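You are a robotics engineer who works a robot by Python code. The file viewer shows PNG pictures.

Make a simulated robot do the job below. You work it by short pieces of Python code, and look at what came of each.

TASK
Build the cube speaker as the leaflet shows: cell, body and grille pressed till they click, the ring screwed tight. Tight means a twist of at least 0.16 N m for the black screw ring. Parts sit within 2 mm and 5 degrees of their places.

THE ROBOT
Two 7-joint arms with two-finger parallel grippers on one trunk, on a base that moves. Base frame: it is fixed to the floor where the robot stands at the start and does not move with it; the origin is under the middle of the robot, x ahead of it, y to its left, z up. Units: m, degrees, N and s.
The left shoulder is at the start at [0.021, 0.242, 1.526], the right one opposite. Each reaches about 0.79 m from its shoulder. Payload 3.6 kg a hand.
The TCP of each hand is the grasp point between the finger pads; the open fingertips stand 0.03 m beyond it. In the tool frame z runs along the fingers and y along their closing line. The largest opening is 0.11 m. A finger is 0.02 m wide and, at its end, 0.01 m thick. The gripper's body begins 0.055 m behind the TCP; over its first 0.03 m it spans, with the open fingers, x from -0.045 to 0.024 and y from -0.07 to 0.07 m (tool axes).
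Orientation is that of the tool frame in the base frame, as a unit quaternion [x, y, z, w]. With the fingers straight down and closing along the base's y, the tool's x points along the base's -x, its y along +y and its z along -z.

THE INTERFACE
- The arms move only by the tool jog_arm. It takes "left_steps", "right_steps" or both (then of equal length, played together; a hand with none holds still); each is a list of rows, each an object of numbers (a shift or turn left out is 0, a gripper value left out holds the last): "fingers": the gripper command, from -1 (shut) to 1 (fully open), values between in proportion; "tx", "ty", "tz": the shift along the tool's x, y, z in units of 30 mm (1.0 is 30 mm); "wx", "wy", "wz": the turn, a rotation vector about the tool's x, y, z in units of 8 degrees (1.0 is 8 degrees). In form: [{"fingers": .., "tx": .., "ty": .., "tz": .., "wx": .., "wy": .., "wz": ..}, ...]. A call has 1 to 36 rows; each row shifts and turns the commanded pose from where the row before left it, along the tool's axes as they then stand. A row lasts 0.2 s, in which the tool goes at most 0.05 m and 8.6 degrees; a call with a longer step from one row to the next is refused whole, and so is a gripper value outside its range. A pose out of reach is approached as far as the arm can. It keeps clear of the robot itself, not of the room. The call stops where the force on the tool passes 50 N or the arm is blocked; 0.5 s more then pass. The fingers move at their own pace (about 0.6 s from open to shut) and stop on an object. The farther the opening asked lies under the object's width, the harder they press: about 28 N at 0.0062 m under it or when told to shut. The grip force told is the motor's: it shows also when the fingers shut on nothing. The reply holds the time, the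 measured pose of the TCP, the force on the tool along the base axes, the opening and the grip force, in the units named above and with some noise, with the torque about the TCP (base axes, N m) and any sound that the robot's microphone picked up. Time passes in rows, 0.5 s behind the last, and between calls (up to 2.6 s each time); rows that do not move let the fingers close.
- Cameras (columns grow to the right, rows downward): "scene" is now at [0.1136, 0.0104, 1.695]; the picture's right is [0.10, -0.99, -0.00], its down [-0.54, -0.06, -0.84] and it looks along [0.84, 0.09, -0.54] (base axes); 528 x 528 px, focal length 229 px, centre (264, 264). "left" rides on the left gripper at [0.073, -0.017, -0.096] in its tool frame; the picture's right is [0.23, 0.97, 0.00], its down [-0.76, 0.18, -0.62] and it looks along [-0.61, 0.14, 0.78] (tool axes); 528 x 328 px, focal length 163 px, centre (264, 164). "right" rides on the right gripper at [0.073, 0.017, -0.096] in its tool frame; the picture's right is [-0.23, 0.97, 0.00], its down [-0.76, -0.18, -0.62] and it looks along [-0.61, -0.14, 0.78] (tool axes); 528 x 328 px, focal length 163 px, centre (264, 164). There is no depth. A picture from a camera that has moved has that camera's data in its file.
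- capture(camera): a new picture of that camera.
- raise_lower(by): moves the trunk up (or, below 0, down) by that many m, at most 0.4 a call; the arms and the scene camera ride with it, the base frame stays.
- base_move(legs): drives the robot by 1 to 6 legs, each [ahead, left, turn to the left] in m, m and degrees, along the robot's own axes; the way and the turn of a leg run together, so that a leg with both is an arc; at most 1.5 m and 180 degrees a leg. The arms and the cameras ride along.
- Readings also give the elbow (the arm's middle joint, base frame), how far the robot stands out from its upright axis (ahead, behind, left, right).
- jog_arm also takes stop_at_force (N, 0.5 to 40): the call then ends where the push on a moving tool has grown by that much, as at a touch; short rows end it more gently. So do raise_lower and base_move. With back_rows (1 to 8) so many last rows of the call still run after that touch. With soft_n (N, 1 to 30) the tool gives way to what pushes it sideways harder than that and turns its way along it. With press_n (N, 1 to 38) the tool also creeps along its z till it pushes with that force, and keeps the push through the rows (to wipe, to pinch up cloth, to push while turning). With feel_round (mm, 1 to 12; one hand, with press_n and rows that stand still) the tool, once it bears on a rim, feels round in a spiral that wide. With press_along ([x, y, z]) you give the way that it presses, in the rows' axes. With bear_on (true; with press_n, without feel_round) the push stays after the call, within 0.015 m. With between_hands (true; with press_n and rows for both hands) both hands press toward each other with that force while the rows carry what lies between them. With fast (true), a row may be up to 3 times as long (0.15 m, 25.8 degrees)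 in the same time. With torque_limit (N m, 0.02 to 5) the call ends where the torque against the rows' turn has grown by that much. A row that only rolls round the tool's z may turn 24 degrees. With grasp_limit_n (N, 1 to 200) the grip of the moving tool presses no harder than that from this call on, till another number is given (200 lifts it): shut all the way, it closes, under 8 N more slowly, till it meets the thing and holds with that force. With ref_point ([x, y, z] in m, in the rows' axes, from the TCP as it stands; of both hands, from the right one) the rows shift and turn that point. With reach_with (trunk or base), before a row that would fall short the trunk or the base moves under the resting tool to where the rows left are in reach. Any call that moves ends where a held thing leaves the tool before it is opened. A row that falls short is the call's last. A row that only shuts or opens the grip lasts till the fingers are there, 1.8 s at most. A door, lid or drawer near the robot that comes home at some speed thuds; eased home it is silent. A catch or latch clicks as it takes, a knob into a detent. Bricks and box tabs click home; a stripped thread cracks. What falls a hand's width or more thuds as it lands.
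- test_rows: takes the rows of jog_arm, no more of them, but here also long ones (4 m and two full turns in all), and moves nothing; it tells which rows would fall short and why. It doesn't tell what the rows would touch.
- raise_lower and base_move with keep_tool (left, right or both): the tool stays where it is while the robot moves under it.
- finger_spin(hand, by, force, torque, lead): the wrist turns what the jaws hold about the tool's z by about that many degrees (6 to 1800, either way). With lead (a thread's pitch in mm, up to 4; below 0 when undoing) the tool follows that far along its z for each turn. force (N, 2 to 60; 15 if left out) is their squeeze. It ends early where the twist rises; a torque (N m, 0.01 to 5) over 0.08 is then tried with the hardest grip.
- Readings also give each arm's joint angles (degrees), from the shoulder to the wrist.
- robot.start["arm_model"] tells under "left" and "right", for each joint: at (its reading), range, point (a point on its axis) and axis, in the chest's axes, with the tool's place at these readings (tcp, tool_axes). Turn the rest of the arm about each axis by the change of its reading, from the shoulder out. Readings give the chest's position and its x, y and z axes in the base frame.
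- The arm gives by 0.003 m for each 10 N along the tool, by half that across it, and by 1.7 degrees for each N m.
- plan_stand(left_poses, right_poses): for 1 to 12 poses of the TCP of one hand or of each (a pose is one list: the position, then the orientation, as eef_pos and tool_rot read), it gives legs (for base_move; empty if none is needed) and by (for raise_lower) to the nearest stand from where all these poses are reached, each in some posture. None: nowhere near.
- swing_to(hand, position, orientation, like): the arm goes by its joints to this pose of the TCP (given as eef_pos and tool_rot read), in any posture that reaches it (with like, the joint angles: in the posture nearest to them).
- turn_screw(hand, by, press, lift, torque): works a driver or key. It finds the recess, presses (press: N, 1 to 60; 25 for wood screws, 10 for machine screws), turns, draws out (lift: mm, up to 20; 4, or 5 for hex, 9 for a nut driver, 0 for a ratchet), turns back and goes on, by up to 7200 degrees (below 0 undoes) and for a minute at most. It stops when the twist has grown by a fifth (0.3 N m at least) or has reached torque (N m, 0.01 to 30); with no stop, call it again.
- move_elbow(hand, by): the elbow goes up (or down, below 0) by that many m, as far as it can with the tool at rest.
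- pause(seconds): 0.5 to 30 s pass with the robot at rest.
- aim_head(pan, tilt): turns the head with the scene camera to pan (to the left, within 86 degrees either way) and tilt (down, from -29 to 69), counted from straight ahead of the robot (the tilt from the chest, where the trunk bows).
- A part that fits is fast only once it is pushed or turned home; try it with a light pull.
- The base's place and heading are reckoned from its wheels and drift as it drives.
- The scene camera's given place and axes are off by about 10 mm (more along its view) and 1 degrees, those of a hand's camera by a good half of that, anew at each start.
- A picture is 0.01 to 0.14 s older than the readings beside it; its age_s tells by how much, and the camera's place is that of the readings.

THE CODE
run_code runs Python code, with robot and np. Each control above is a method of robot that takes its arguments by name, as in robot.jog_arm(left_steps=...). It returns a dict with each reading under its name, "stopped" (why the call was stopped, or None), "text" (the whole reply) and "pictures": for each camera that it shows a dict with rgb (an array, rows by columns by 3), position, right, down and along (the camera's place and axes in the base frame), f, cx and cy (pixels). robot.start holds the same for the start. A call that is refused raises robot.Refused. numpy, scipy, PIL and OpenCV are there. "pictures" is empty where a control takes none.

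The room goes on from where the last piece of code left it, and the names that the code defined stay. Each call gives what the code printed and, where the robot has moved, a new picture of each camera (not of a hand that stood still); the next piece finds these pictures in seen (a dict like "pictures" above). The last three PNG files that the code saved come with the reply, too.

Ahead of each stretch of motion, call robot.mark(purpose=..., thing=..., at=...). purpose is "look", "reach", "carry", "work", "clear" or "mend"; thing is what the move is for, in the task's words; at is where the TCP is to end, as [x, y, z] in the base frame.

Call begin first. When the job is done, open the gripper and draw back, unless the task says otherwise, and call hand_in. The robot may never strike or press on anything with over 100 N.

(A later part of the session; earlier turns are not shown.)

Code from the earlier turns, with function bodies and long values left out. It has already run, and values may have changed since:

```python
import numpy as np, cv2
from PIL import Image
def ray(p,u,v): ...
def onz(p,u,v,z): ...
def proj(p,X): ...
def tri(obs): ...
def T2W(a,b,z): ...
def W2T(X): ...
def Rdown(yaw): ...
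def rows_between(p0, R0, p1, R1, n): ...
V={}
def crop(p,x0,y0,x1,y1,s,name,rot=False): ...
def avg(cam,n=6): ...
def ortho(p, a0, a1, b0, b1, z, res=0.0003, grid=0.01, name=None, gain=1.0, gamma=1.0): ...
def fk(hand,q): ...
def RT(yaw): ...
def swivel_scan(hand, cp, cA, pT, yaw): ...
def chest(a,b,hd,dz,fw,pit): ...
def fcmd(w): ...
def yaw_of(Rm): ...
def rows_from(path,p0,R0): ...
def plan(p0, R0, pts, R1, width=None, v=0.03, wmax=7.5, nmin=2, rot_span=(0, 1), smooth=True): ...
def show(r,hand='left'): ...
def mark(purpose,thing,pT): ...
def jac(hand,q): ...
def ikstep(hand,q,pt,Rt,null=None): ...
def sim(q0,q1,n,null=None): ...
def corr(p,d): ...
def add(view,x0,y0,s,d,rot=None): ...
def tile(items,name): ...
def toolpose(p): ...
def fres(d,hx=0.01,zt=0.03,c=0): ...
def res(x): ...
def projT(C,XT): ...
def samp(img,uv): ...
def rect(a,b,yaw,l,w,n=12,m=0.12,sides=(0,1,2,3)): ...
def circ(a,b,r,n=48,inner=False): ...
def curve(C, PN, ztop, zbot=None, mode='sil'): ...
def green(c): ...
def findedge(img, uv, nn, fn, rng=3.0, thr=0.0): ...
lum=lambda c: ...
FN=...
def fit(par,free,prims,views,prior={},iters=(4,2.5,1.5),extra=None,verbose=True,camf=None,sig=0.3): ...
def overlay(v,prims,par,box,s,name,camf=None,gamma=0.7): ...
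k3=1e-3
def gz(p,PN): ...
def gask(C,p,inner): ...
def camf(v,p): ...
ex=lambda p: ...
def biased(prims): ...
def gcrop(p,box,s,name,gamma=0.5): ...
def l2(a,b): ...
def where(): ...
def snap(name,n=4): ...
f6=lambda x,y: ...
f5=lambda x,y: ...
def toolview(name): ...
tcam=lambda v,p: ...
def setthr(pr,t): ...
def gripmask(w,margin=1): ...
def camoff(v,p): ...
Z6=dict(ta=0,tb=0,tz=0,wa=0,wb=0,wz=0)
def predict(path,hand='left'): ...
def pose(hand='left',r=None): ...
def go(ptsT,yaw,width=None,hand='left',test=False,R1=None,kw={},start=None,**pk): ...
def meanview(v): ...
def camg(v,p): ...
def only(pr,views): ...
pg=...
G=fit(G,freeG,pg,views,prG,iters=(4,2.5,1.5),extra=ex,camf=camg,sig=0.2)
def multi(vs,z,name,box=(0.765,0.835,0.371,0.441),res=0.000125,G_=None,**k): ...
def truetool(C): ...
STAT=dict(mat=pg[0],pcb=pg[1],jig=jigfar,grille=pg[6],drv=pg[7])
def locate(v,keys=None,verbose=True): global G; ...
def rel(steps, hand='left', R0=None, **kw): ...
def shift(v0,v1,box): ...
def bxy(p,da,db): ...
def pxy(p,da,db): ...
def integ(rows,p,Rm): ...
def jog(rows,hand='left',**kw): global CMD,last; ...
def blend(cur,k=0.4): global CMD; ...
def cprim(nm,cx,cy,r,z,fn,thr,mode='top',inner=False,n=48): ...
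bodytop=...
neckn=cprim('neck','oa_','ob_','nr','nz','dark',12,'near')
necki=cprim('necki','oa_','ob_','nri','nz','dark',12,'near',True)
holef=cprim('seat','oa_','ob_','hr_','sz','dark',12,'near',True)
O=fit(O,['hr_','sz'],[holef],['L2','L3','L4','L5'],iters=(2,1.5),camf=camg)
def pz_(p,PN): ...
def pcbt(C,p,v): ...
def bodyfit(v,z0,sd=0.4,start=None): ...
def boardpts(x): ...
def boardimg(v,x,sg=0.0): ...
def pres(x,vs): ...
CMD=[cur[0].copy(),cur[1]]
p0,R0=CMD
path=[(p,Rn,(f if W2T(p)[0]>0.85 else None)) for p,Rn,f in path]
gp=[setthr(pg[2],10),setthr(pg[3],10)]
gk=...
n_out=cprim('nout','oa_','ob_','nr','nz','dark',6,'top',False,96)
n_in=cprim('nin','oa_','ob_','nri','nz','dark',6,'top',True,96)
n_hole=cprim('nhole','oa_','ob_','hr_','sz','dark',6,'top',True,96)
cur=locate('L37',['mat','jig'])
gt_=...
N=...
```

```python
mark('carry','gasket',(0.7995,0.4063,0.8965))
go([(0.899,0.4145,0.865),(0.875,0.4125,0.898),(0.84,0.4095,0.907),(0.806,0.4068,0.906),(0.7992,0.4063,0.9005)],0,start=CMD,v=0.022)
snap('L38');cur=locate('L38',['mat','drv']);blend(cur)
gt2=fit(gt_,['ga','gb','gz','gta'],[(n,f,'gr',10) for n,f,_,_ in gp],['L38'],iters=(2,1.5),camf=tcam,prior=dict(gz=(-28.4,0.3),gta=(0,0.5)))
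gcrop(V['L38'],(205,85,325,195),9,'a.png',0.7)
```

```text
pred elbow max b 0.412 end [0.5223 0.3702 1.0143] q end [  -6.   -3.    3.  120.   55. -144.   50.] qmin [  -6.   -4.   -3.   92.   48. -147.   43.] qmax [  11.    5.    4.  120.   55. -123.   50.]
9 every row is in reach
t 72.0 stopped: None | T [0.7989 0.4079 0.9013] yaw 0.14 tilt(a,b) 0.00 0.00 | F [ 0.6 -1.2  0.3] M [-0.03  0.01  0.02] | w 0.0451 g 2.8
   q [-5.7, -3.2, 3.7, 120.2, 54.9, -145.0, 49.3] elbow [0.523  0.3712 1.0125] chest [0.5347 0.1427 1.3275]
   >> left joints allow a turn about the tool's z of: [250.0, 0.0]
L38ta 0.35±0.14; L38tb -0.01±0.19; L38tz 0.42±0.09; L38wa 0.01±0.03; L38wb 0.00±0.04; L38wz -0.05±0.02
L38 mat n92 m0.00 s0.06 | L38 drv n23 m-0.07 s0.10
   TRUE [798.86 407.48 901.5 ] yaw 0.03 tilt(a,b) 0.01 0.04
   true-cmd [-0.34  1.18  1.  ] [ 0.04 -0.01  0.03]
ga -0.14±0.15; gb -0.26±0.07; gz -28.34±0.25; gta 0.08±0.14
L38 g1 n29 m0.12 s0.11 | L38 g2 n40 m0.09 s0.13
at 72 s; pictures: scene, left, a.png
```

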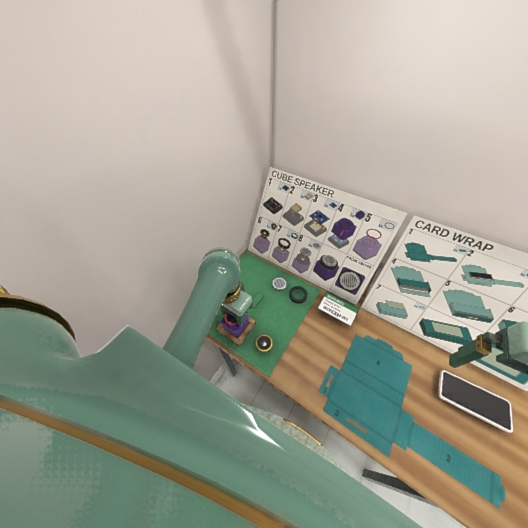

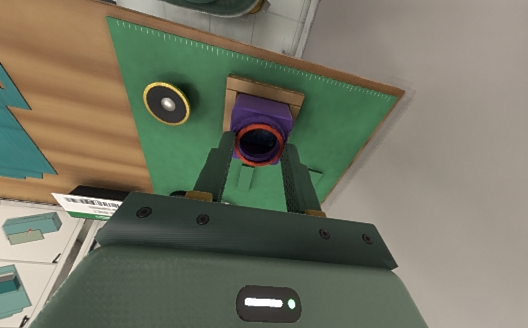

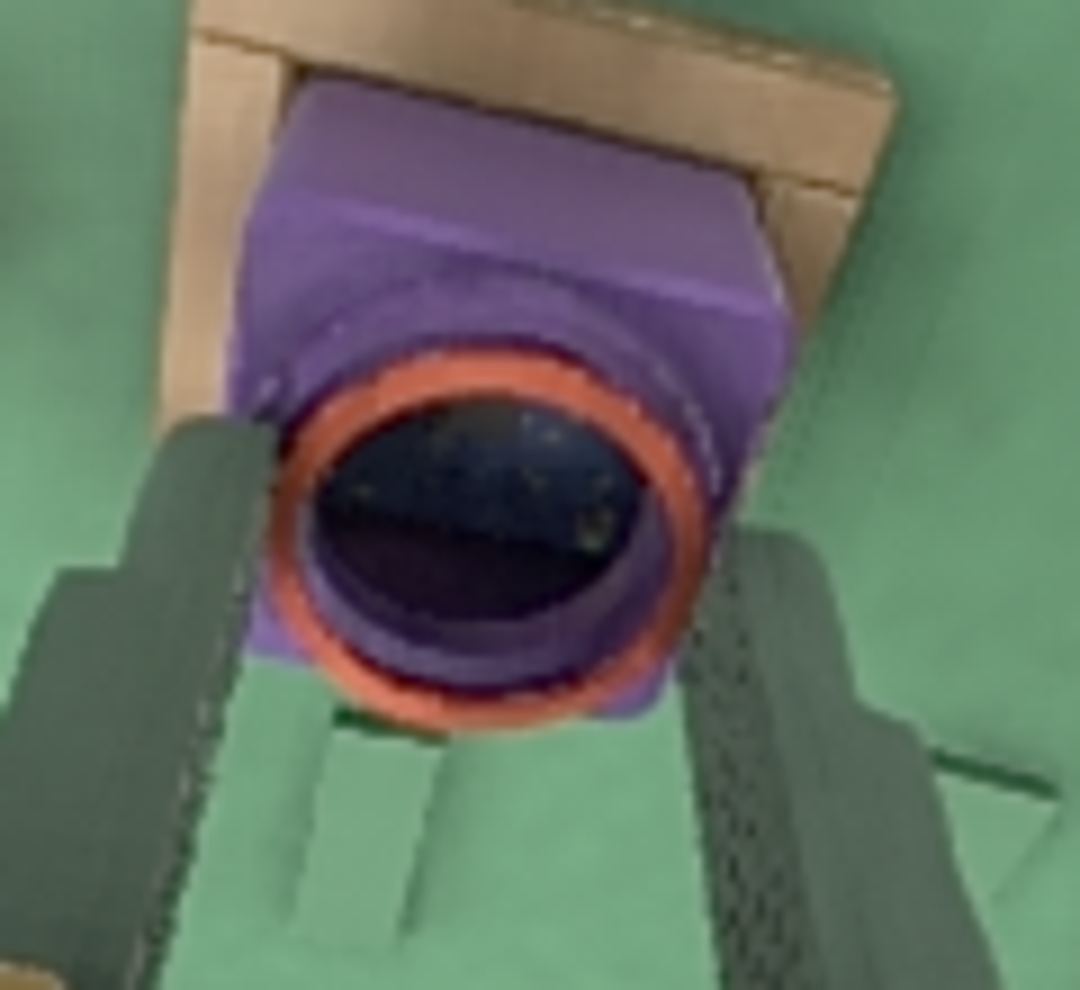

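```python
FN['pur2']=lambda c:(c[...,1]-c[...,2])
def bwrap(pr,thr=6,fn=None):
    def f(C,p,v_,g=pr[1]):
        q=dict(p);q.update(osz=O['osz']+p['z0'],nz=O['nz']+p['z0'],sz=O['sz']+p['z0'],obz=803+p['z0']);return g(C,q,v_)
    return (pr[0],f,fn or pr[2],thr)
bsfar=('bsq',lambda C,p,v:curve(C,rect(p['oa_']*k3,p['ob_']*k3,p['oy_'],p['ol']*k3,p['ol']*k3,30,0.1),p['osz']*k3,mode='far'),'pur2',15)
bset=[bwrap(bsfar,15),bwrap(bodytop),bwrap(neckn),bwrap(necki),bwrap(holef)]
A0=dict(O,oa_=799.3,ob_=406.1,oy_=-0.1,z0=18)
for vs in (['L32'],['L34'],['L38']):
    A1=fit(A0,['oa_','ob_','oy_','z0'],bset if vs!=['L38'] else [bset[0],bset[1],bset[4]],vs,iters=(2,1.2),camf=camg,prior=dict(z0=(18,0.1)))
overlay('L38',bset,A1,(205,85,325,195),9,'a.png',camg);
```

```text
oa_ 798.59±0.08; ob_ 406.60±0.07; oy_ -0.39±0.23; z0 17.93±0.08
L32 bsq n18 m-0.04 s0.22 | L32 btop n11 m-0.06 s0.20 | L32 neck n10 m0.10 s0.16 | L32 necki n22 m0.11 s0.14 | L32 seat n18 m-0.03 s0.12
oa_ 799.11±0.07; ob_ 404.96±0.04; oy_ -0.17±0.14; z0 17.89±0.08
L34 bsq n52 m-0.08 s0.13 | L34 btop n8 m0.03 s0.10 | L34 neck n18 m0.11 s0.22 | L34 necki n28 m0.08 s0.10 | L34 seat n20 m-0.08 s0.18
oa_ 798.93±0.08; ob_ 406.22±0.08; oy_ -0.18±0.23; z0 17.97±0.09
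L38 bsq n30 m-0.05 s0.08 | L38 btop n12 m-0.03 s0.14 | L38 seat n21 m0.05 s0.23
at 72 s; pictures: a.png
```

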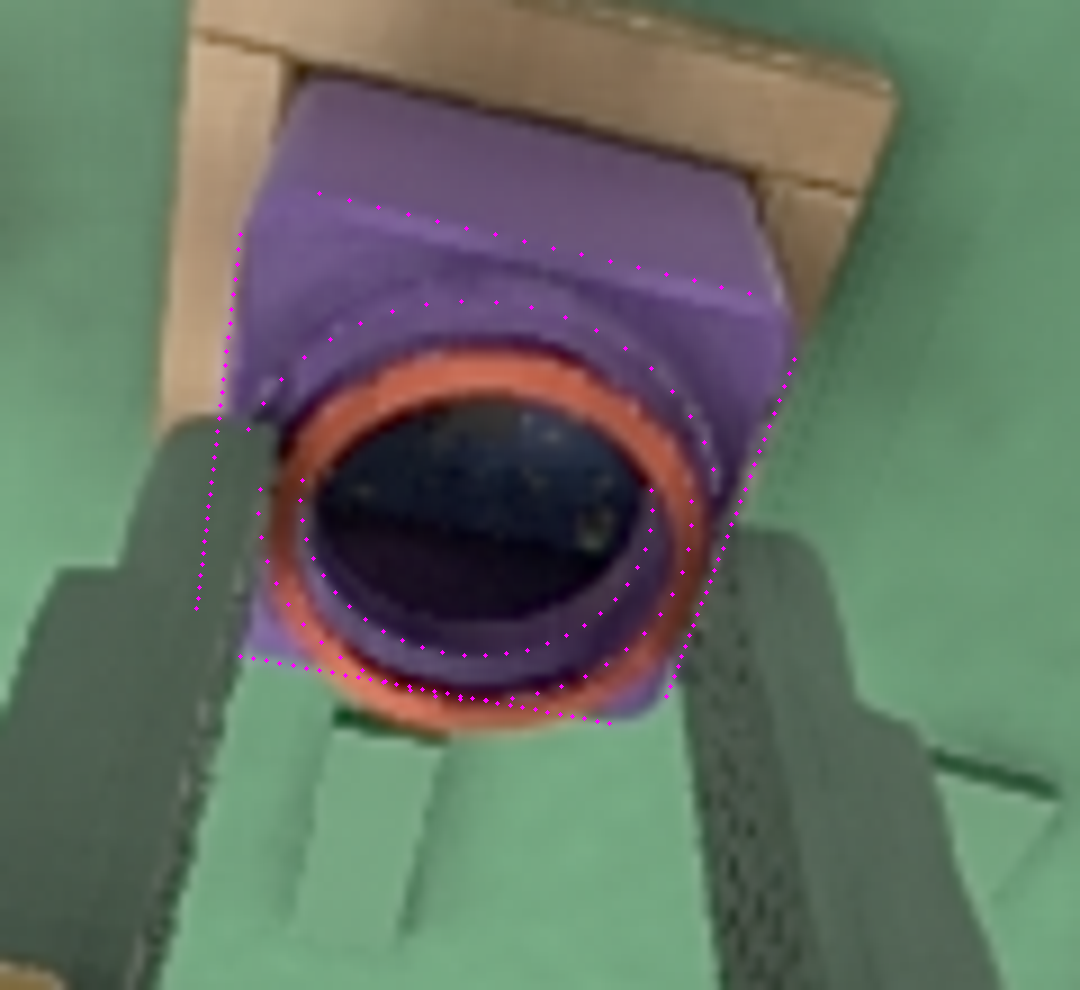

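```python
_camg=camg
def camg(v,p):
    if v+'ta' not in p and v+'ta' in G:
        p=dict(p);p.update({v+k_:G[v+k_] for k_ in Z6})
    return _camg(v,p)
A1=fit(A0,['oa_','ob_','oy_','z0'],[bset[0],bset[1],bset[4]],['L34','L38'],iters=(2,1.2),camf=camg,prior=dict(z0=(18,0.2)))
go((0.7994,0.4063,0.8970),0,start=CMD,v=0.002,nmin=2)
snap('L39');cur=locate('L39',['mat','drv']);blend(cur)
A2=fit(A1,['oa_','ob_'],[bset[0],bset[1],bset[4]],['L39'],iters=(2,1.2),camf=camg)
gcrop(V['L39'],(205,85,325,195),9,'a.png',0.7)
```

```text
oa_ 799.50±0.08; ob_ 406.10±0.03; oy_ -0.37±0.11; z0 17.99±0.10
L34 bsq n52 m-0.05 s0.14 | L34 btop n8 m0.09 s0.11 | L34 seat n21 m-0.07 s0.13 | L38 bsq n30 m0.01 s0.09 | L38 btop n12 m0.07 s0.15 | L38 seat n23 m0.06 s0.34
pred elbow max b 0.373 end [0.5213 0.3726 1.0142] q end [  -6.   -2.    3.  119.   54. -143.   49.] qmin [  -6.   -3.    3.  119.   54. -144.   49.] qmax [  -6.   -2.    3.  120.   54. -143.   49.]
3 every row is in reach
t 72.9 stopped: None | T [0.8008 0.4077 0.8976] yaw -0.00 tilt(a,b) -0.11 -0.03 | F [ 0.5 -0.6  0.1] M [-0.03 -0.03  0.  ] | w 0.0451 g 2.9
   q [-5.7, -2.5, 3.3, 119.3, 54.4, -143.4, 48.9] elbow [0.5203 0.3712 1.0154] chest [0.5349 0.1425 1.3275]
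   >> left joints allow a turn about the tool's z of: [250.0, 0.0]
L39ta -0.29±0.13; L39tb -0.08±0.19; L39tz 0.42±0.09; L39wa 0.04±0.03; L39wb 0.03±0.04; L39wz -0.01±0.02
L39 mat n91 m0.00 s0.06 | L39 drv n23 m-0.07 s0.05
   TRUE [799.74 407.14 897.31] yaw -0.02 tilt(a,b) -0.11 0.01
   true-cmd [0.34 0.84 0.31] [ 0.01  0.11 -0.02]
oa_ 799.47±0.08; ob_ 406.15±0.06
L39 bsq n33 m0.03 s0.05 | L39 btop n9 m0.04 s0.14 | L39 seat n10 m-0.32 s1.08
at 73 s; pictures: scene, left, a.png
```

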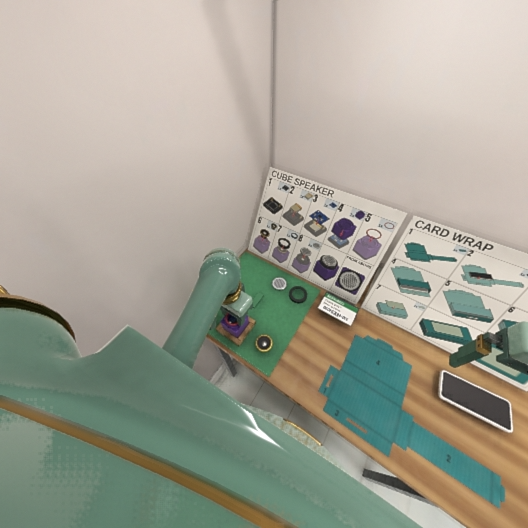

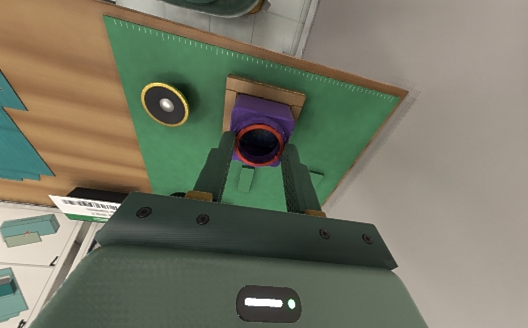

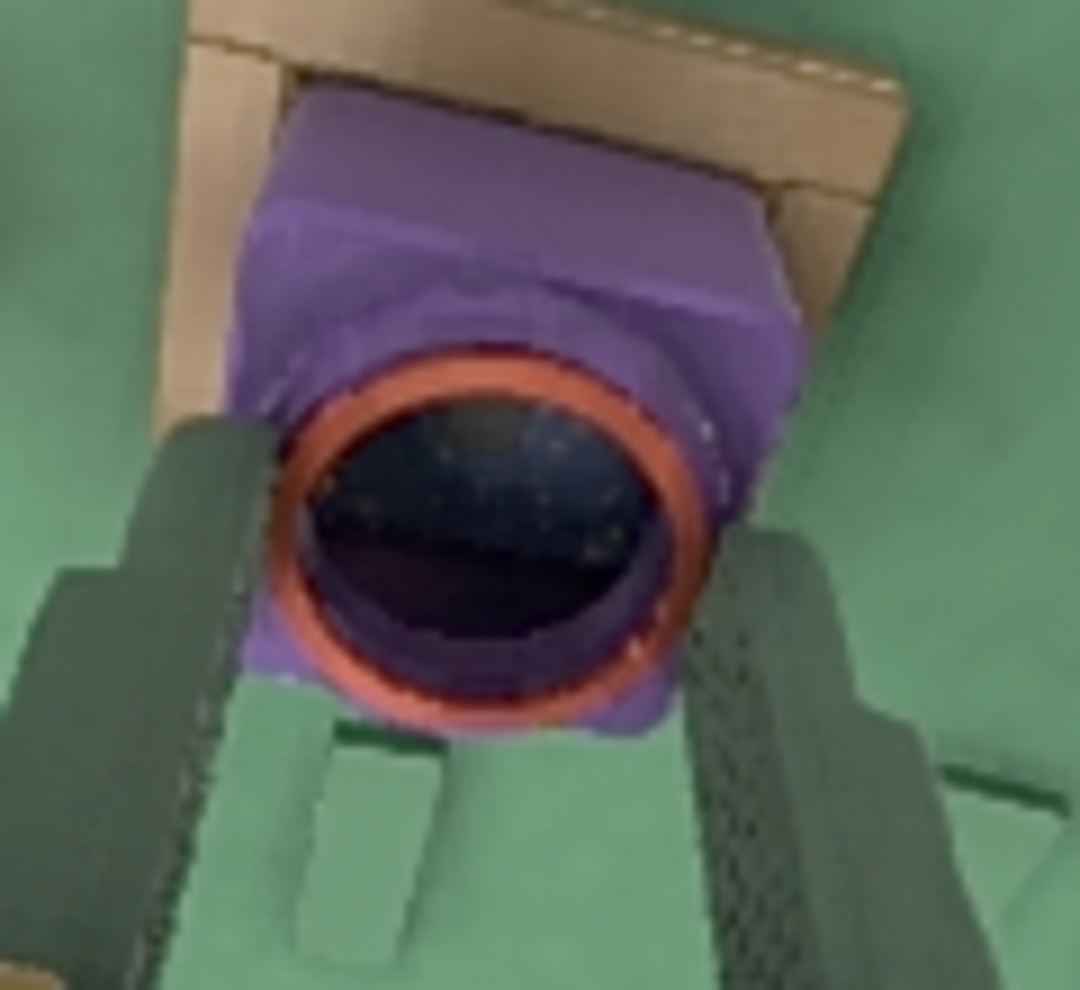

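```python
rel([(-0.1,-0.9,-0.3),(0,0,-0.4)],R0=CMD[1])
snap('L40');cur=locate('L40',['mat','drv']);blend(cur)
A2=fit(A1,['oa_','ob_'],[bset[0],bset[1]],['L40'],iters=(2,1.2),camf=camg)
```

```text
t 73.4 stopped: None | T [0.8002 0.4059 0.8968] yaw -0.00 tilt(a,b) -0.11 -0.03 | F [-0.3 -0.2  0.1] M [ 0.02  0.03 -0.02] | w 0.0451 g 2.8
   q [-5.9, -2.4, 3.0, 119.3, 54.2, -143.1, 48.9] elbow [0.524  0.3713 1.0153] chest [0.5348 0.1426 1.3275]
   >> left joints allow a turn about the tool's z of: [250.0, 0.0]
L40ta -0.04±0.13; L40tb 0.73±0.19; L40tz 0.01±0.09; L40wa 0.06±0.03; L40wb -0.01±0.04; L40wz -0.02±0.02
L40 mat n92 m-0.01 s0.06 | L40 drv n23 m-0.07 s0.06
   TRUE [799.42 406.54 896.59] yaw -0.02 tilt(a,b) -0.12 0.00
   true-cmd [-0.01  0.8   0.17] [-0.    0.07 -0.01]
oa_ 799.47±0.07; ob_ 406.10±0.06
L40 bsq n33 m-0.02 s0.05 | L40 btop n12 m0.05 s0.15
at 73 s; pictures: scene
```

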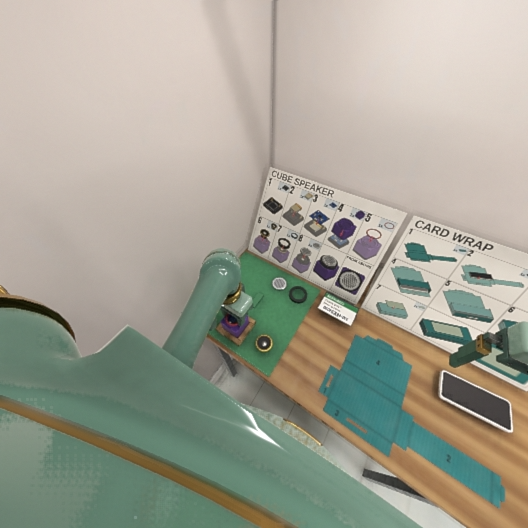

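```python
mark('clear','gasket',(0.7994,0.4063,0.8966))
jog([dict(fingers=fcmd(0.058)),{}])
snap('L41');cur=locate('L41',['mat','drv']);blend(cur)
FN['rb']=lambda c:c[...,2]-c[...,0]
gseat=[(n,f,'rb',15) for n,f,_,_ in gp]
g3=fit(dict(gk,ga=799.4,gb=406.2,gz=864,gta=0,gtb=0),['ga','gb','gz'],gseat,['L41'],iters=(2,1.5),camf=camg,prior=dict(ga=(799.45,0.3)))
overlay('L41',gseat,g3,(205,85,325,195),9,'a.png',camg);
```

```text
t 74.2 stopped: None | T [0.8004 0.4057 0.8964] yaw -0.00 tilt(a,b) -0.11 -0.03 | F [-0.9  1.2  0.6] M [-0.02 -0.02  0.01] | w 0.0582 g 0.0
   q [-5.8, -2.4, 3.0, 119.2, 54.1, -142.9, 48.8] elbow [0.524  0.3713 1.0153] chest [0.5349 0.1425 1.3275]
   >> left joints allow a turn about the tool's z of: [250.0, 0.0]
L41ta 0.06±0.14; L41tb 0.73±0.19; L41tz 0.04±0.09; L41wa 0.06±0.03; L41wb 0.01±0.04; L41wz -0.04±0.02
L41 mat n89 m0.00 s0.05 | L41 drv n23 m-0.07 s0.09
   TRUE [799.74 406.37 896.18] yaw -0.04 tilt(a,b) -0.14 0.00
   true-cmd [ 0.3   0.31 -0.31] [-0.    0.07 -0.03]
ga 799.61±0.13; gb 406.26±0.05; gz 864.76±0.21
L41 g1 n40 m0.00 s0.09 | L41 g2 n40 m-0.06 s0.16
at 74 s; pictures: scene, left, a.png
```

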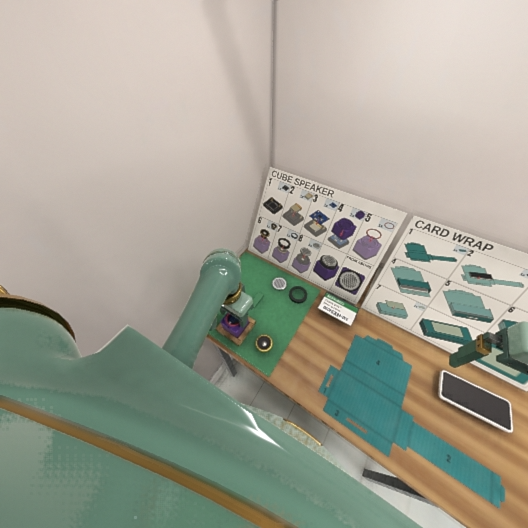

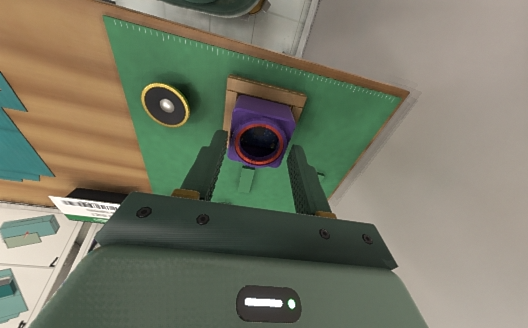

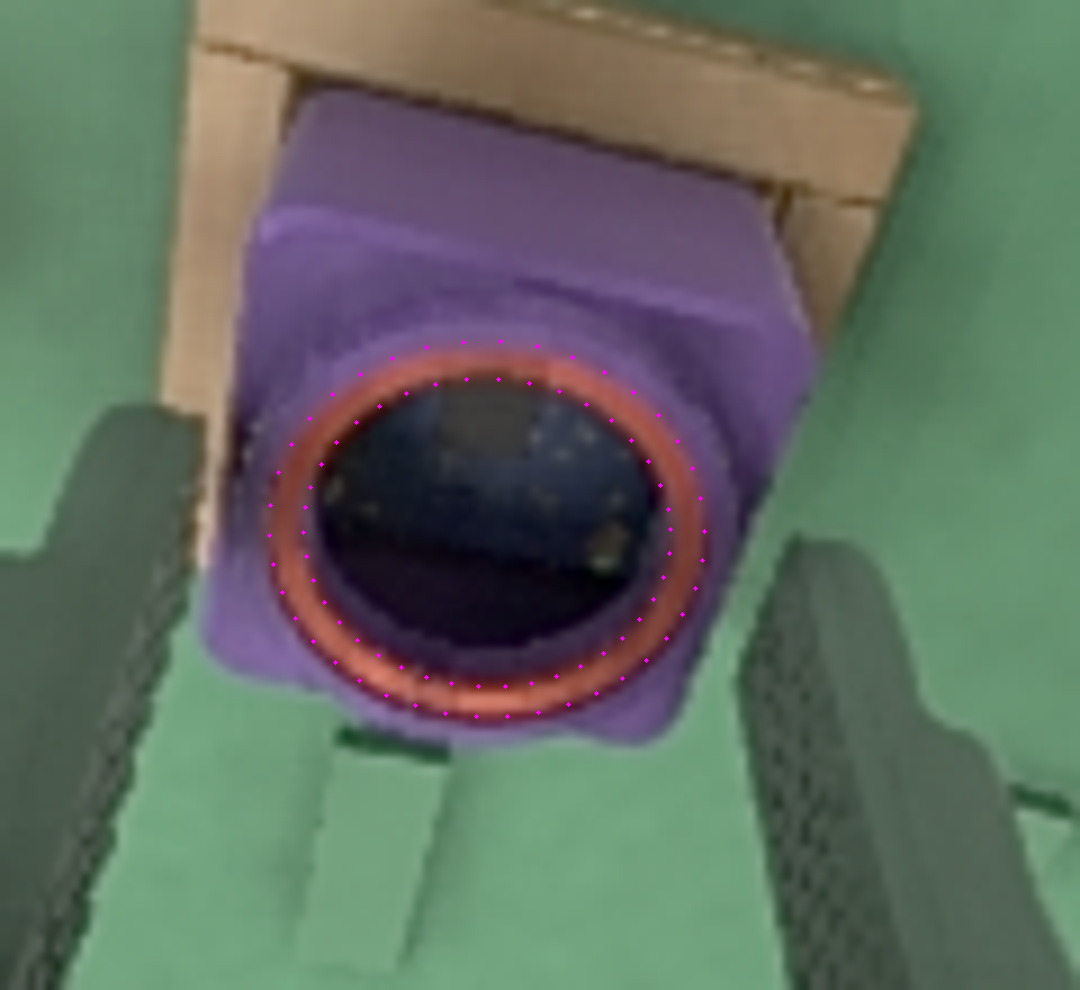

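```python
def draw(v,circs,box,s,gamma=0.6,camf=None):
    C=(camf or camg)(v,G);x0,y0,x1,y1=box
    a=np.clip(255*(np.asarray(V[v]['rgb'],float)/255)**gamma,0,255).astype(np.uint8)
    im=np.array(Image.fromarray(a).crop(box).resize((int((x1-x0)*s),int((y1-y0)*s)),Image.BICUBIC))
    for (ca_,cb_,r_,z_,col) in circs:
        Pp,_=circ(ca_*k3,cb_*k3,r_*k3,60)
        for u,w in projT(C,np.c_[Pp,np.full(60,z_*k3)]):
            if abs(u)<2000 and abs(w)<2000: cv2.circle(im,(int(round((u-x0)*s-.5)),int(round((w-y0)*s-.5))),1,col,-1)
    return im
dc=[(G['da'],G['db'],G['dr'],G['dz'],(255,0,255)),(G['da'],G['db'],G['dr'],G['dz']-2.5,(0,255,255)),(G['da'],G['db'],14,803,(255,0,0))]
Image.fromarray(np.concatenate([draw('L6',dc,(0,140,60,200),10),draw('L5',dc,(0,62,60,122),10)],1)).save('a.png')
Image.fromarray(draw('L26',dc,(105,88,185,155),12)).save('b.png')
```

```text
at 74 s; pictures: a.png, b.png
```

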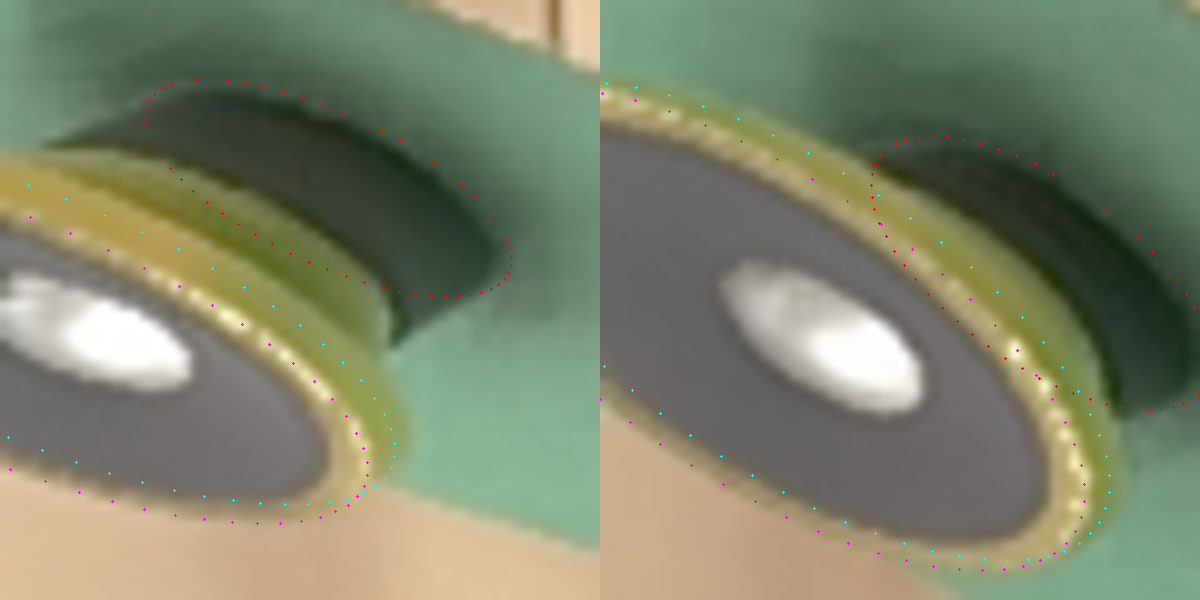

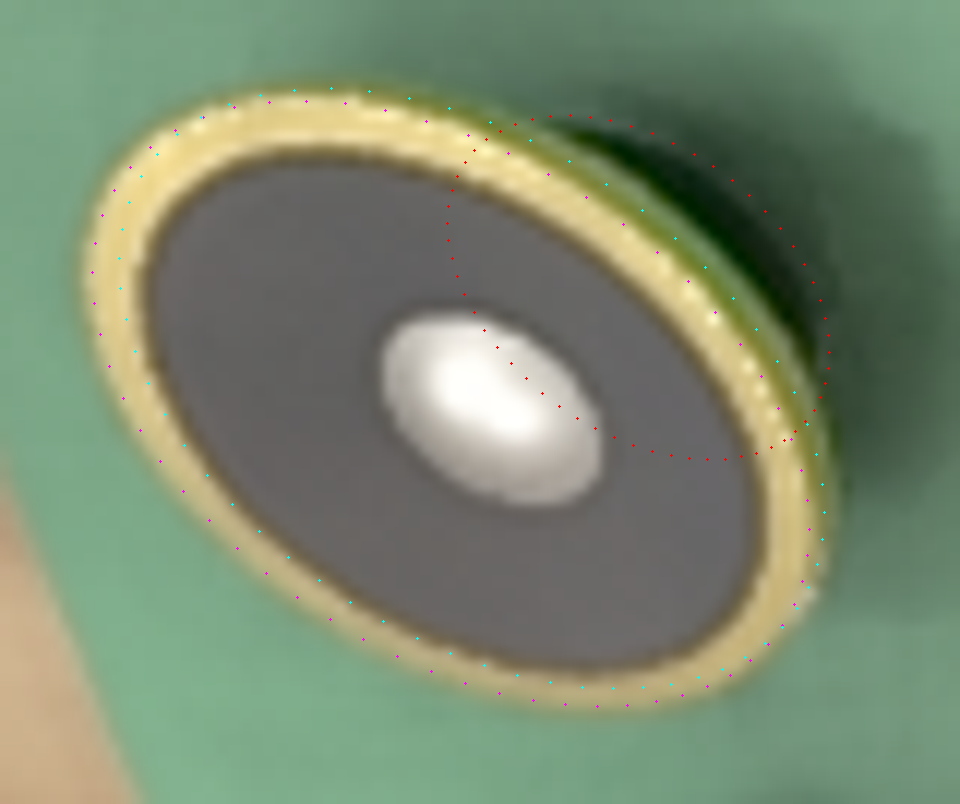

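```python
mark('reach','driver',(0.7983,0.3066,0.8555))
pts_=[(0.7995,0.404,0.905),(0.799,0.385,0.908),(0.7985,0.325,0.905),(0.7983,0.3066,0.885),(0.7983,0.3066,0.866)]
go(pts_,-25,0.056,start=CMD,v=0.022,rot_span=(0.1,0.85))
snap('L42');cur=locate('L42',['mat','drv','jig']);blend(cur)
overlay('L42',[STAT['drv'],STAT['mat'],STAT['jig']],G,(180,40,460,200),4,'a.png',camg);
```

```text
pred elbow max b 0.391 end [0.5245 0.3907 1.0138] q end [  -5.    3.  -20.  113.   48. -131.   40.] qmin [  -6.   -5.  -20.  113.   48. -147.   40.] qmax [  -5.    3.    3.  121.   55. -131.   50.]
8 every row is in reach
t 76.4 stopped: None | T [0.7995 0.3064 0.8666] yaw -24.95 tilt(a,b) 0.01 -0.11 | F [ 0.4  0.9 -0.3] M [ 0.03 -0.01  0.02] | w 0.057 g 0.1
   q [-4.2, 4.2, -21.0, 112.8, 49.9, -132.1, 41.9] elbow [0.5286 0.3959 1.0128] chest [0.5346 0.1416 1.3252]
   >> left joints allow a turn about the tool's z of: [250.0, -20.0]
L42ta -0.19±0.08; L42tb -0.51±0.11; L42tz 0.14±0.08; L42wa 0.01±0.03; L42wb -0.06±0.03; L42wz 0.01±0.02
L42 mat n88 m-0.00 s0.05 | L42 drv n24 m-0.10 s0.09 | L42 jig n13 m0.10 s0.13
   TRUE [799.03 305.82 867.04] yaw -24.91 tilt(a,b) -0.01 -0.05
   true-cmd [ 0.73 -0.78  1.04] [-0.05  0.01  0.09]
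at 76 s; pictures: scene, left, a.png
```

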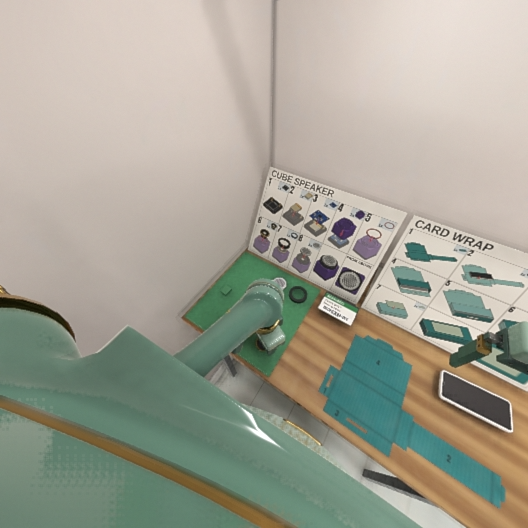

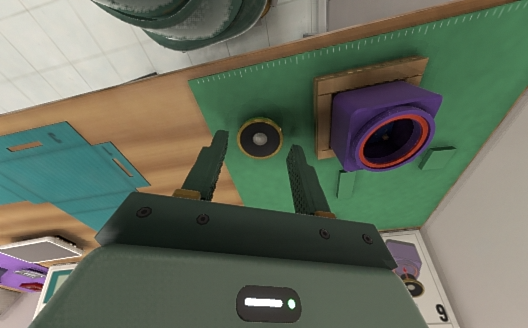

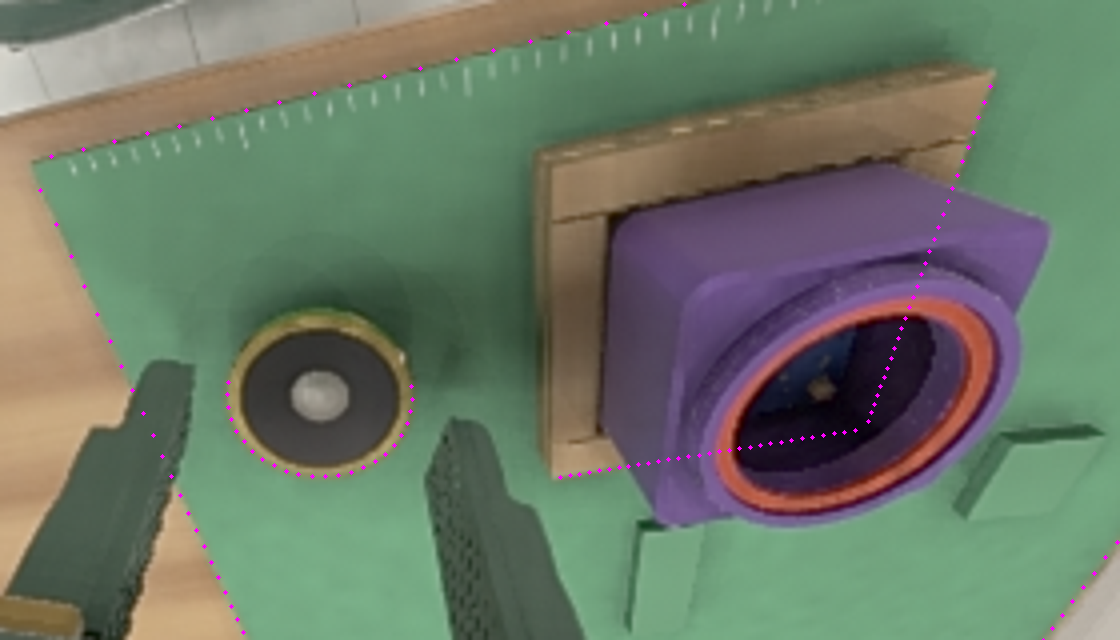

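```python
g4=fit(g3,['ga','gb','gz'],gseat,['L41','L42'],iters=(1.5,1.5),camf=camg)
go((0.7982,0.3068,0.8553),-25,0.052,start=CMD,v=0.006,nmin=3)
snap('L43');cur=locate('L43',['mat','drv']);blend(cur)
```

```text
ga 799.52±0.06; gb 406.30±0.05; gz 864.82±0.07
L41 g1 n40 m-0.01 s0.18 | L41 g2 n40 m-0.03 s0.11 | L42 g1 n40 m-0.07 s0.18 | L42 g2 n40 m-0.04 s0.20
pred elbow max b 0.403 end [0.5273 0.4033 1.0119] q end [  -4.    6.  -22.  111.   48. -128.   41.] qmin [  -4.    5.  -22.  111.   48. -131.   41.] qmax [  -4.    6.  -21.  112.   49. -128.   42.]
3 every row is in reach
t 77.7 stopped: None | T [0.7991 0.3057 0.854 ] yaw -24.85 tilt(a,b) -0.24 0.10 | F [ 0.  -0.8  0.3] M [-0.01 -0.01  0.04] | w 0.053 g 0.2
   q [-4.0, 5.5, -22.2, 110.6, 48.3, -128.1, 40.7] elbow [0.5287 0.4037 1.0146] chest [0.5346 0.1416 1.3252]
   >> left joints allow a turn about the tool's z of: [240.0, -30.0]
L43ta -0.22±0.08; L43tb -0.57±0.18; L43tz 0.63±0.14; L43wa 0.01±0.04; L43wb -0.06±0.03; L43wz -0.05±0.02
L43 mat n81 m0.00 s0.05 | L43 drv n7 m-0.05 s0.10
   TRUE [798.82 305.3  854.61] yaw -24.94 tilt(a,b) -0.14 0.07
   true-cmd [ 0.62 -1.5  -0.69] [0.07 0.14 0.06]
at 78 s; pictures: scene, left
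```

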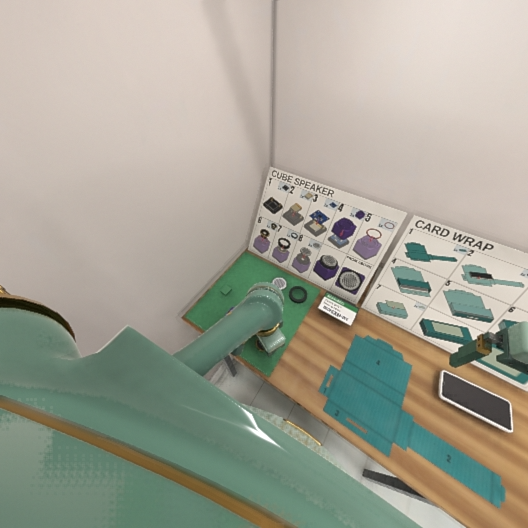

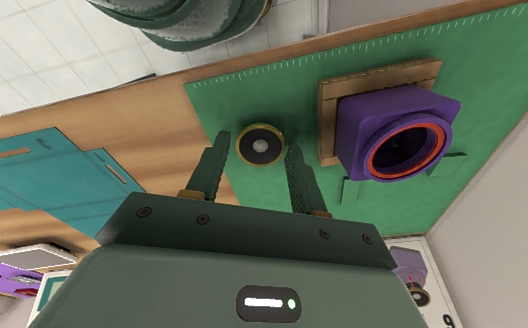

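```python
d=CMD[1].inv().apply(T2W(-0.0004,0.0012,0.0008))/0.03
jog([dict(tx=float(d[0]),ty=float(d[1]),tz=float(d[2]),fingers=fcmd(0.049)),dict(fingers=-1.0),dict(fingers=-1.0)],grasp_limit_n=15)
snap('L44');cur=locate('L44',['mat']);blend(cur)
cone=cprim('cone','da','db','dcr','dz','r',10,'top')
dome=cprim('dome','da','db','ddr','dz','dark',20,'near')
rimf=biased([cprim('drv','da','db','dr','dz','nr',10,'far')])[0]
DR=fit(dict(G,dcr=19.5,ddr=6.5),['dcr'],[cone],['L26','L27','L28','L31','L42'],iters=(2,1.2),camf=camg)
dt=fit(dict(DR,da=0,db=0,dz=827.7-W2T(cur[0])[2]*1e3),['da','db','dz'],[cone,rimf],['L44'],iters=(2,1.2),camf=tcam,prior=dict(dz=(827.7-W2T(cur[0])[2]*1e3,0.25)))
overlay('L44',[cone,rimf],dt,(205,100,325,195),9,'a.png',tcam);
```

```text
t 78.8 stopped: None | T [0.7992 0.3085 0.8574] yaw -24.85 tilt(a,b) 0.13 -0.22 | F [-1.  -0.6  0.3] M [ 0.    0.04 -0.03] | w 0.0444 g 13.6
   q [-4.3, 5.8, -21.8, 111.2, 48.6, -128.0, 40.5] elbow [0.5254 0.4037 1.0111] chest [0.5345 0.1415 1.3252]
   >> left joints allow a turn about the tool's z of: [240.0, -30.0]
L44ta -0.43±0.08; L44tb -0.49±0.28; L44tz -0.64±0.17; L44wa -0.05±0.06; L44wb 0.01±0.03; L44wz -0.08±0.02
L44 mat n80 m0.00 s0.05
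   TRUE [798.08 307.41 855.97] yaw -24.92 tilt(a,b) 0.05 -0.23
   true-cmd [0.04 0.01 0.15] [-0.26 -0.1   0.05]
dcr 19.80±0.02
L26 cone n48 m-0.01 s0.08 | L27 cone n34 m-0.00 s0.11 | L28 cone n30 m0.03 s0.11 | L31 cone n48 m0.02 s0.08 | L42 cone n48 m-0.04 s0.09
da 1.17±0.13; db -0.06±0.06; dz -28.39±0.18
L44 cone n47 m-0.00 s0.08 | L44 drv n16 m-0.03 s0.09
at 79 s; pictures: scene, left, a.png
```

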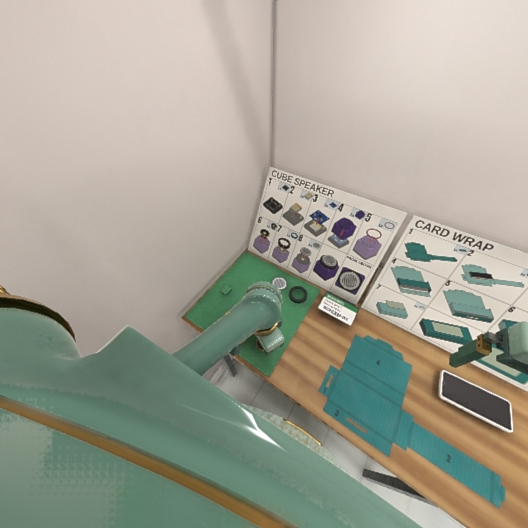

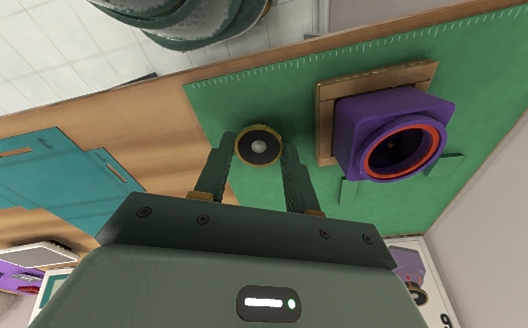

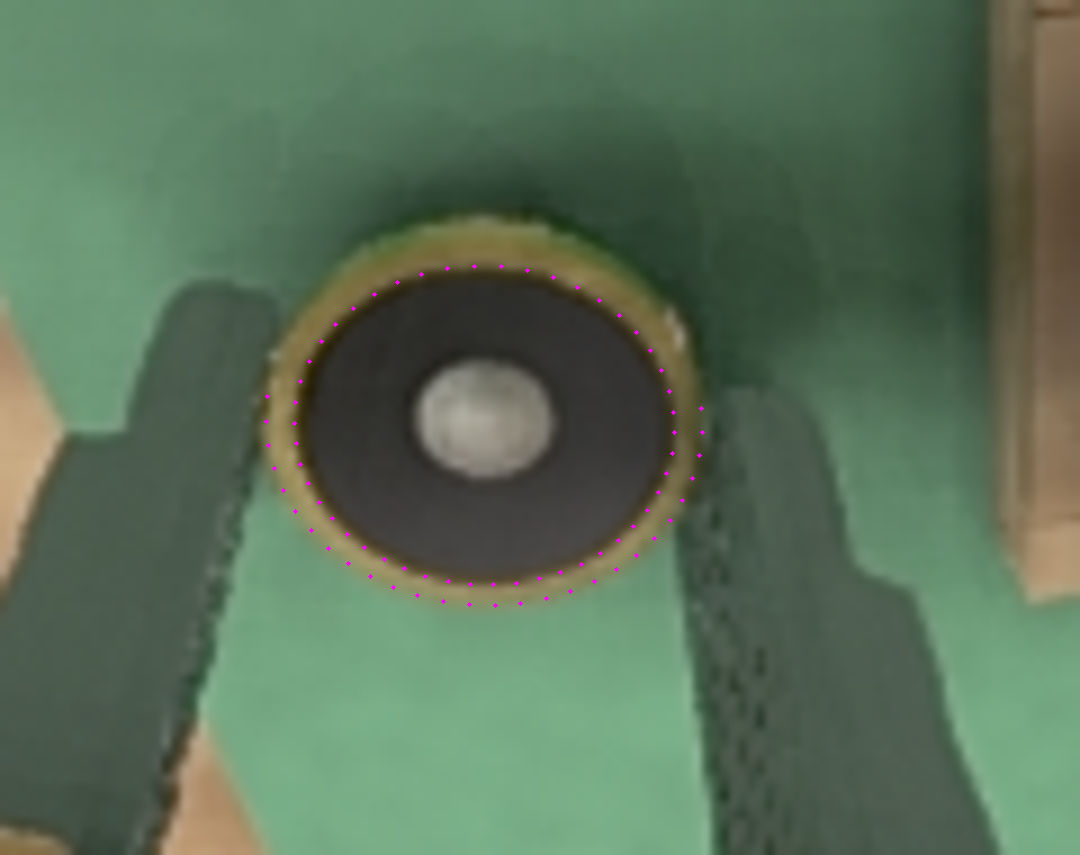

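```python
mark('carry','driver',(0.7984,0.4066,0.897))
pts_=[(0.7981,0.308,0.88),(0.7982,0.33,0.915),(0.7983,0.36,0.929),(0.7984,0.398,0.929),(0.7984,0.4066,0.923),(0.7984,0.4066,0.909)]
go(pts_,-25,start=CMD,v=0.016)
snap('L45');cur=locate('L45',['mat']);blend(cur)
dt2=fit(dt,['da','db','dz'],[cone,rimf],['L45'],iters=(2,1.2),camf=tcam,prior=dict(dz=(dt['dz'],0.25)))
A2=fit(A1,['oa_','ob_'],[bset[0],bset[1]],['L45'],iters=(2,1.2),camf=camg)
overlay('L45',bset[:2],A2,(205,75,325,195),8,'a.png',camg);
```

```text
pred elbow max b 0.405 end [0.5222 0.4049 1.0123] q end [  -5.    4.   -1.  122.   65. -149.   36.] qmin [  -5.   -5.  -21.  112.   49. -162.   36.] qmax [  -4.    5.    2.  125.   69. -131.   45.]
14 every row is in reach
t 82.1 stopped: None | T [0.7986 0.4087 0.9076] yaw -24.85 tilt(a,b) 0.13 -0.22 | F [ 0.1 -0.1 -0.5] M [ 0.01 -0.03  0.01] | w 0.0444 g 13.2
   q [-5.7, 7.2, -2.8, 121.6, 67.1, -147.3, 38.1] elbow [0.5198 0.4227 1.0161] chest [0.5345 0.1418 1.3256]
   >> left joints allow a turn about the tool's z of: [230.0, -30.0]
L45ta -0.37±0.13; L45tb -0.27±0.32; L45tz 0.67±0.11; L45wa -0.02±0.06; L45wb -0.00±0.04; L45wz -0.06±0.02
L45 mat n100 m-0.01 s0.04
   TRUE [797.35 407.31 908.39] yaw -24.94 tilt(a,b) 0.12 -0.27
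   true-cmd [-1.05  0.71 -0.61] [-0.27 -0.12  0.06]
da 0.77±0.14; db -0.08±0.06; dz -28.11±0.18
L45 cone n47 m0.09 s0.13 | L45 drv n17 m0.10 s0.22
oa_ 799.22±0.13; ob_ 406.27±0.06
L45 bsq n27 m0.06 s0.08 | L45 btop n4 m0.01 s0.06
at 82 s; pictures: scene, left, a.png
```

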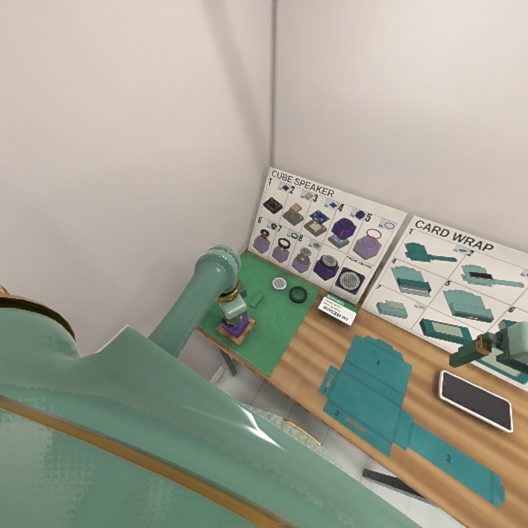

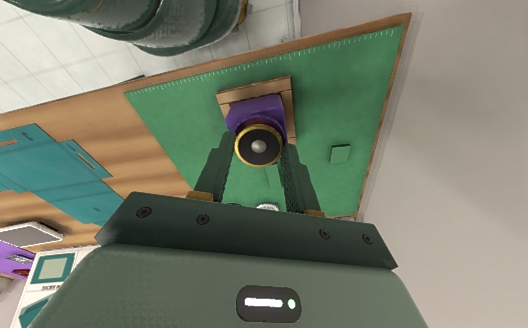

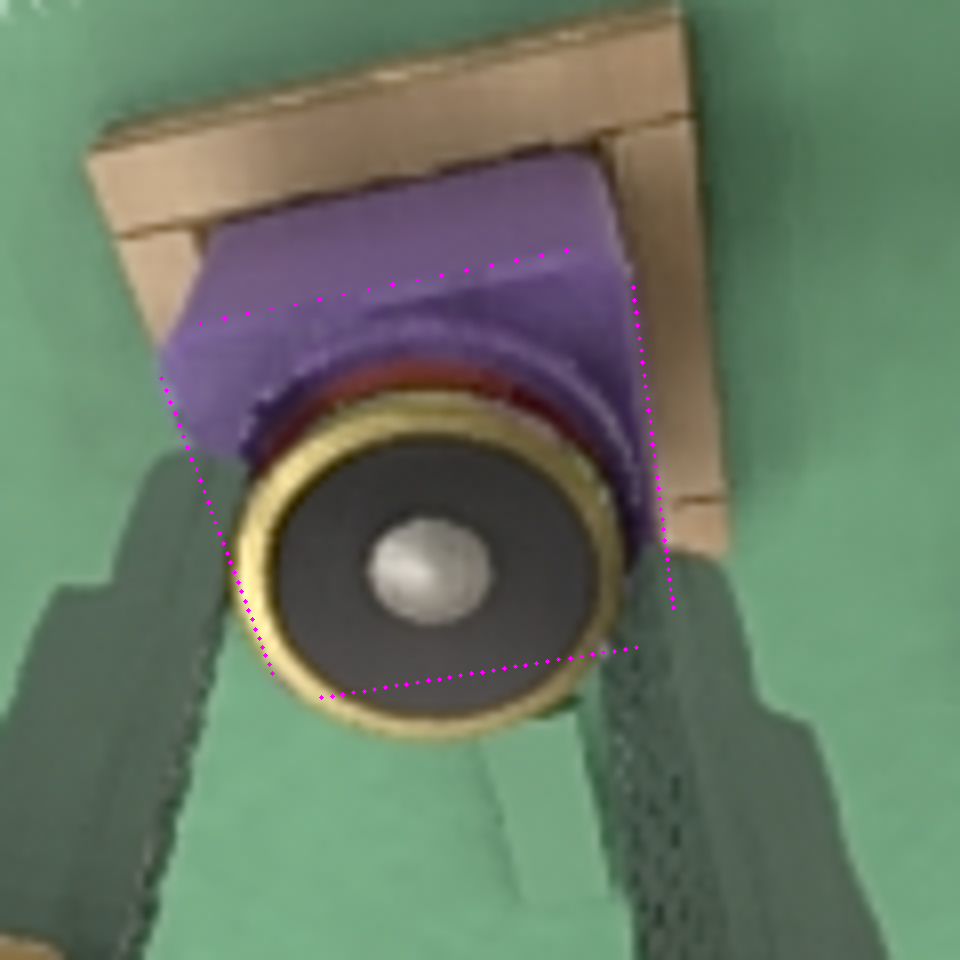

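```python
rel([(0.9,-0.5,-1.5),(0.1,-0.1,-3),(0,0,-3.3)],R0=CMD[1])
snap('L46');cur=locate('L46',['mat']);blend(cur)
dt2=fit(dt,['da','db','dz'],[cone,rimf],['L46'],iters=(2,1.2),camf=tcam,prior=dict(dz=(dt['dz'],0.25)))
A2=fit(A1,['oa_','ob_'],[bset[0],bset[1],bset[2]],['L46'],iters=(2,1.2),camf=camg)
ctr=W2T(cur[0]+cur[1].apply([-dt2['da']*k3,dt2['db']*k3,-dt2['dz']*k3]))*1e3;print('driver',ctr)
```

```text
t 83.2 stopped: None | T [0.7992 0.4071 0.901 ] yaw -24.85 tilt(a,b) 0.13 -0.22 | F [ 0.2  0.2 -0.9] M [-0.02 -0.   -0.03] | w 0.0444 g 13.7
   q [-5.8, 8.3, -3.8, 120.3, 65.0, -143.5, 36.4] elbow [0.5186 0.4273 1.0158] chest [0.5345 0.1416 1.3256]
   >> left joints allow a turn about the tool's z of: [230.0, -40.0]
L46ta -0.28±0.13; L46tb -0.33±0.33; L46tz -0.28±0.10; L46wa -0.01±0.06; L46wb -0.02±0.04; L46wz -0.02±0.02
L46 mat n99 m0.00 s0.05
   TRUE [798.39 406.38 900.9 ] yaw -24.90 tilt(a,b) 0.13 -0.24
   true-cmd [-0.59  0.1  -0.06] [-0.14 -0.08  0.07]
da 0.77±0.14; db -0.06±0.06; dz -28.01±0.19
L46 cone n47 m0.07 s0.13 | L46 drv n16 m0.12 s0.13
oa_ 799.35±0.09; ob_ 406.14±0.06
L46 bsq n30 m0.06 s0.14 | L46 btop n9 m0.01 s0.07 | L46 neck n5 m1.25 s0.11
driver [799.1234 405.8802 872.8853]
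at 83 s; pictures: scene, left
```

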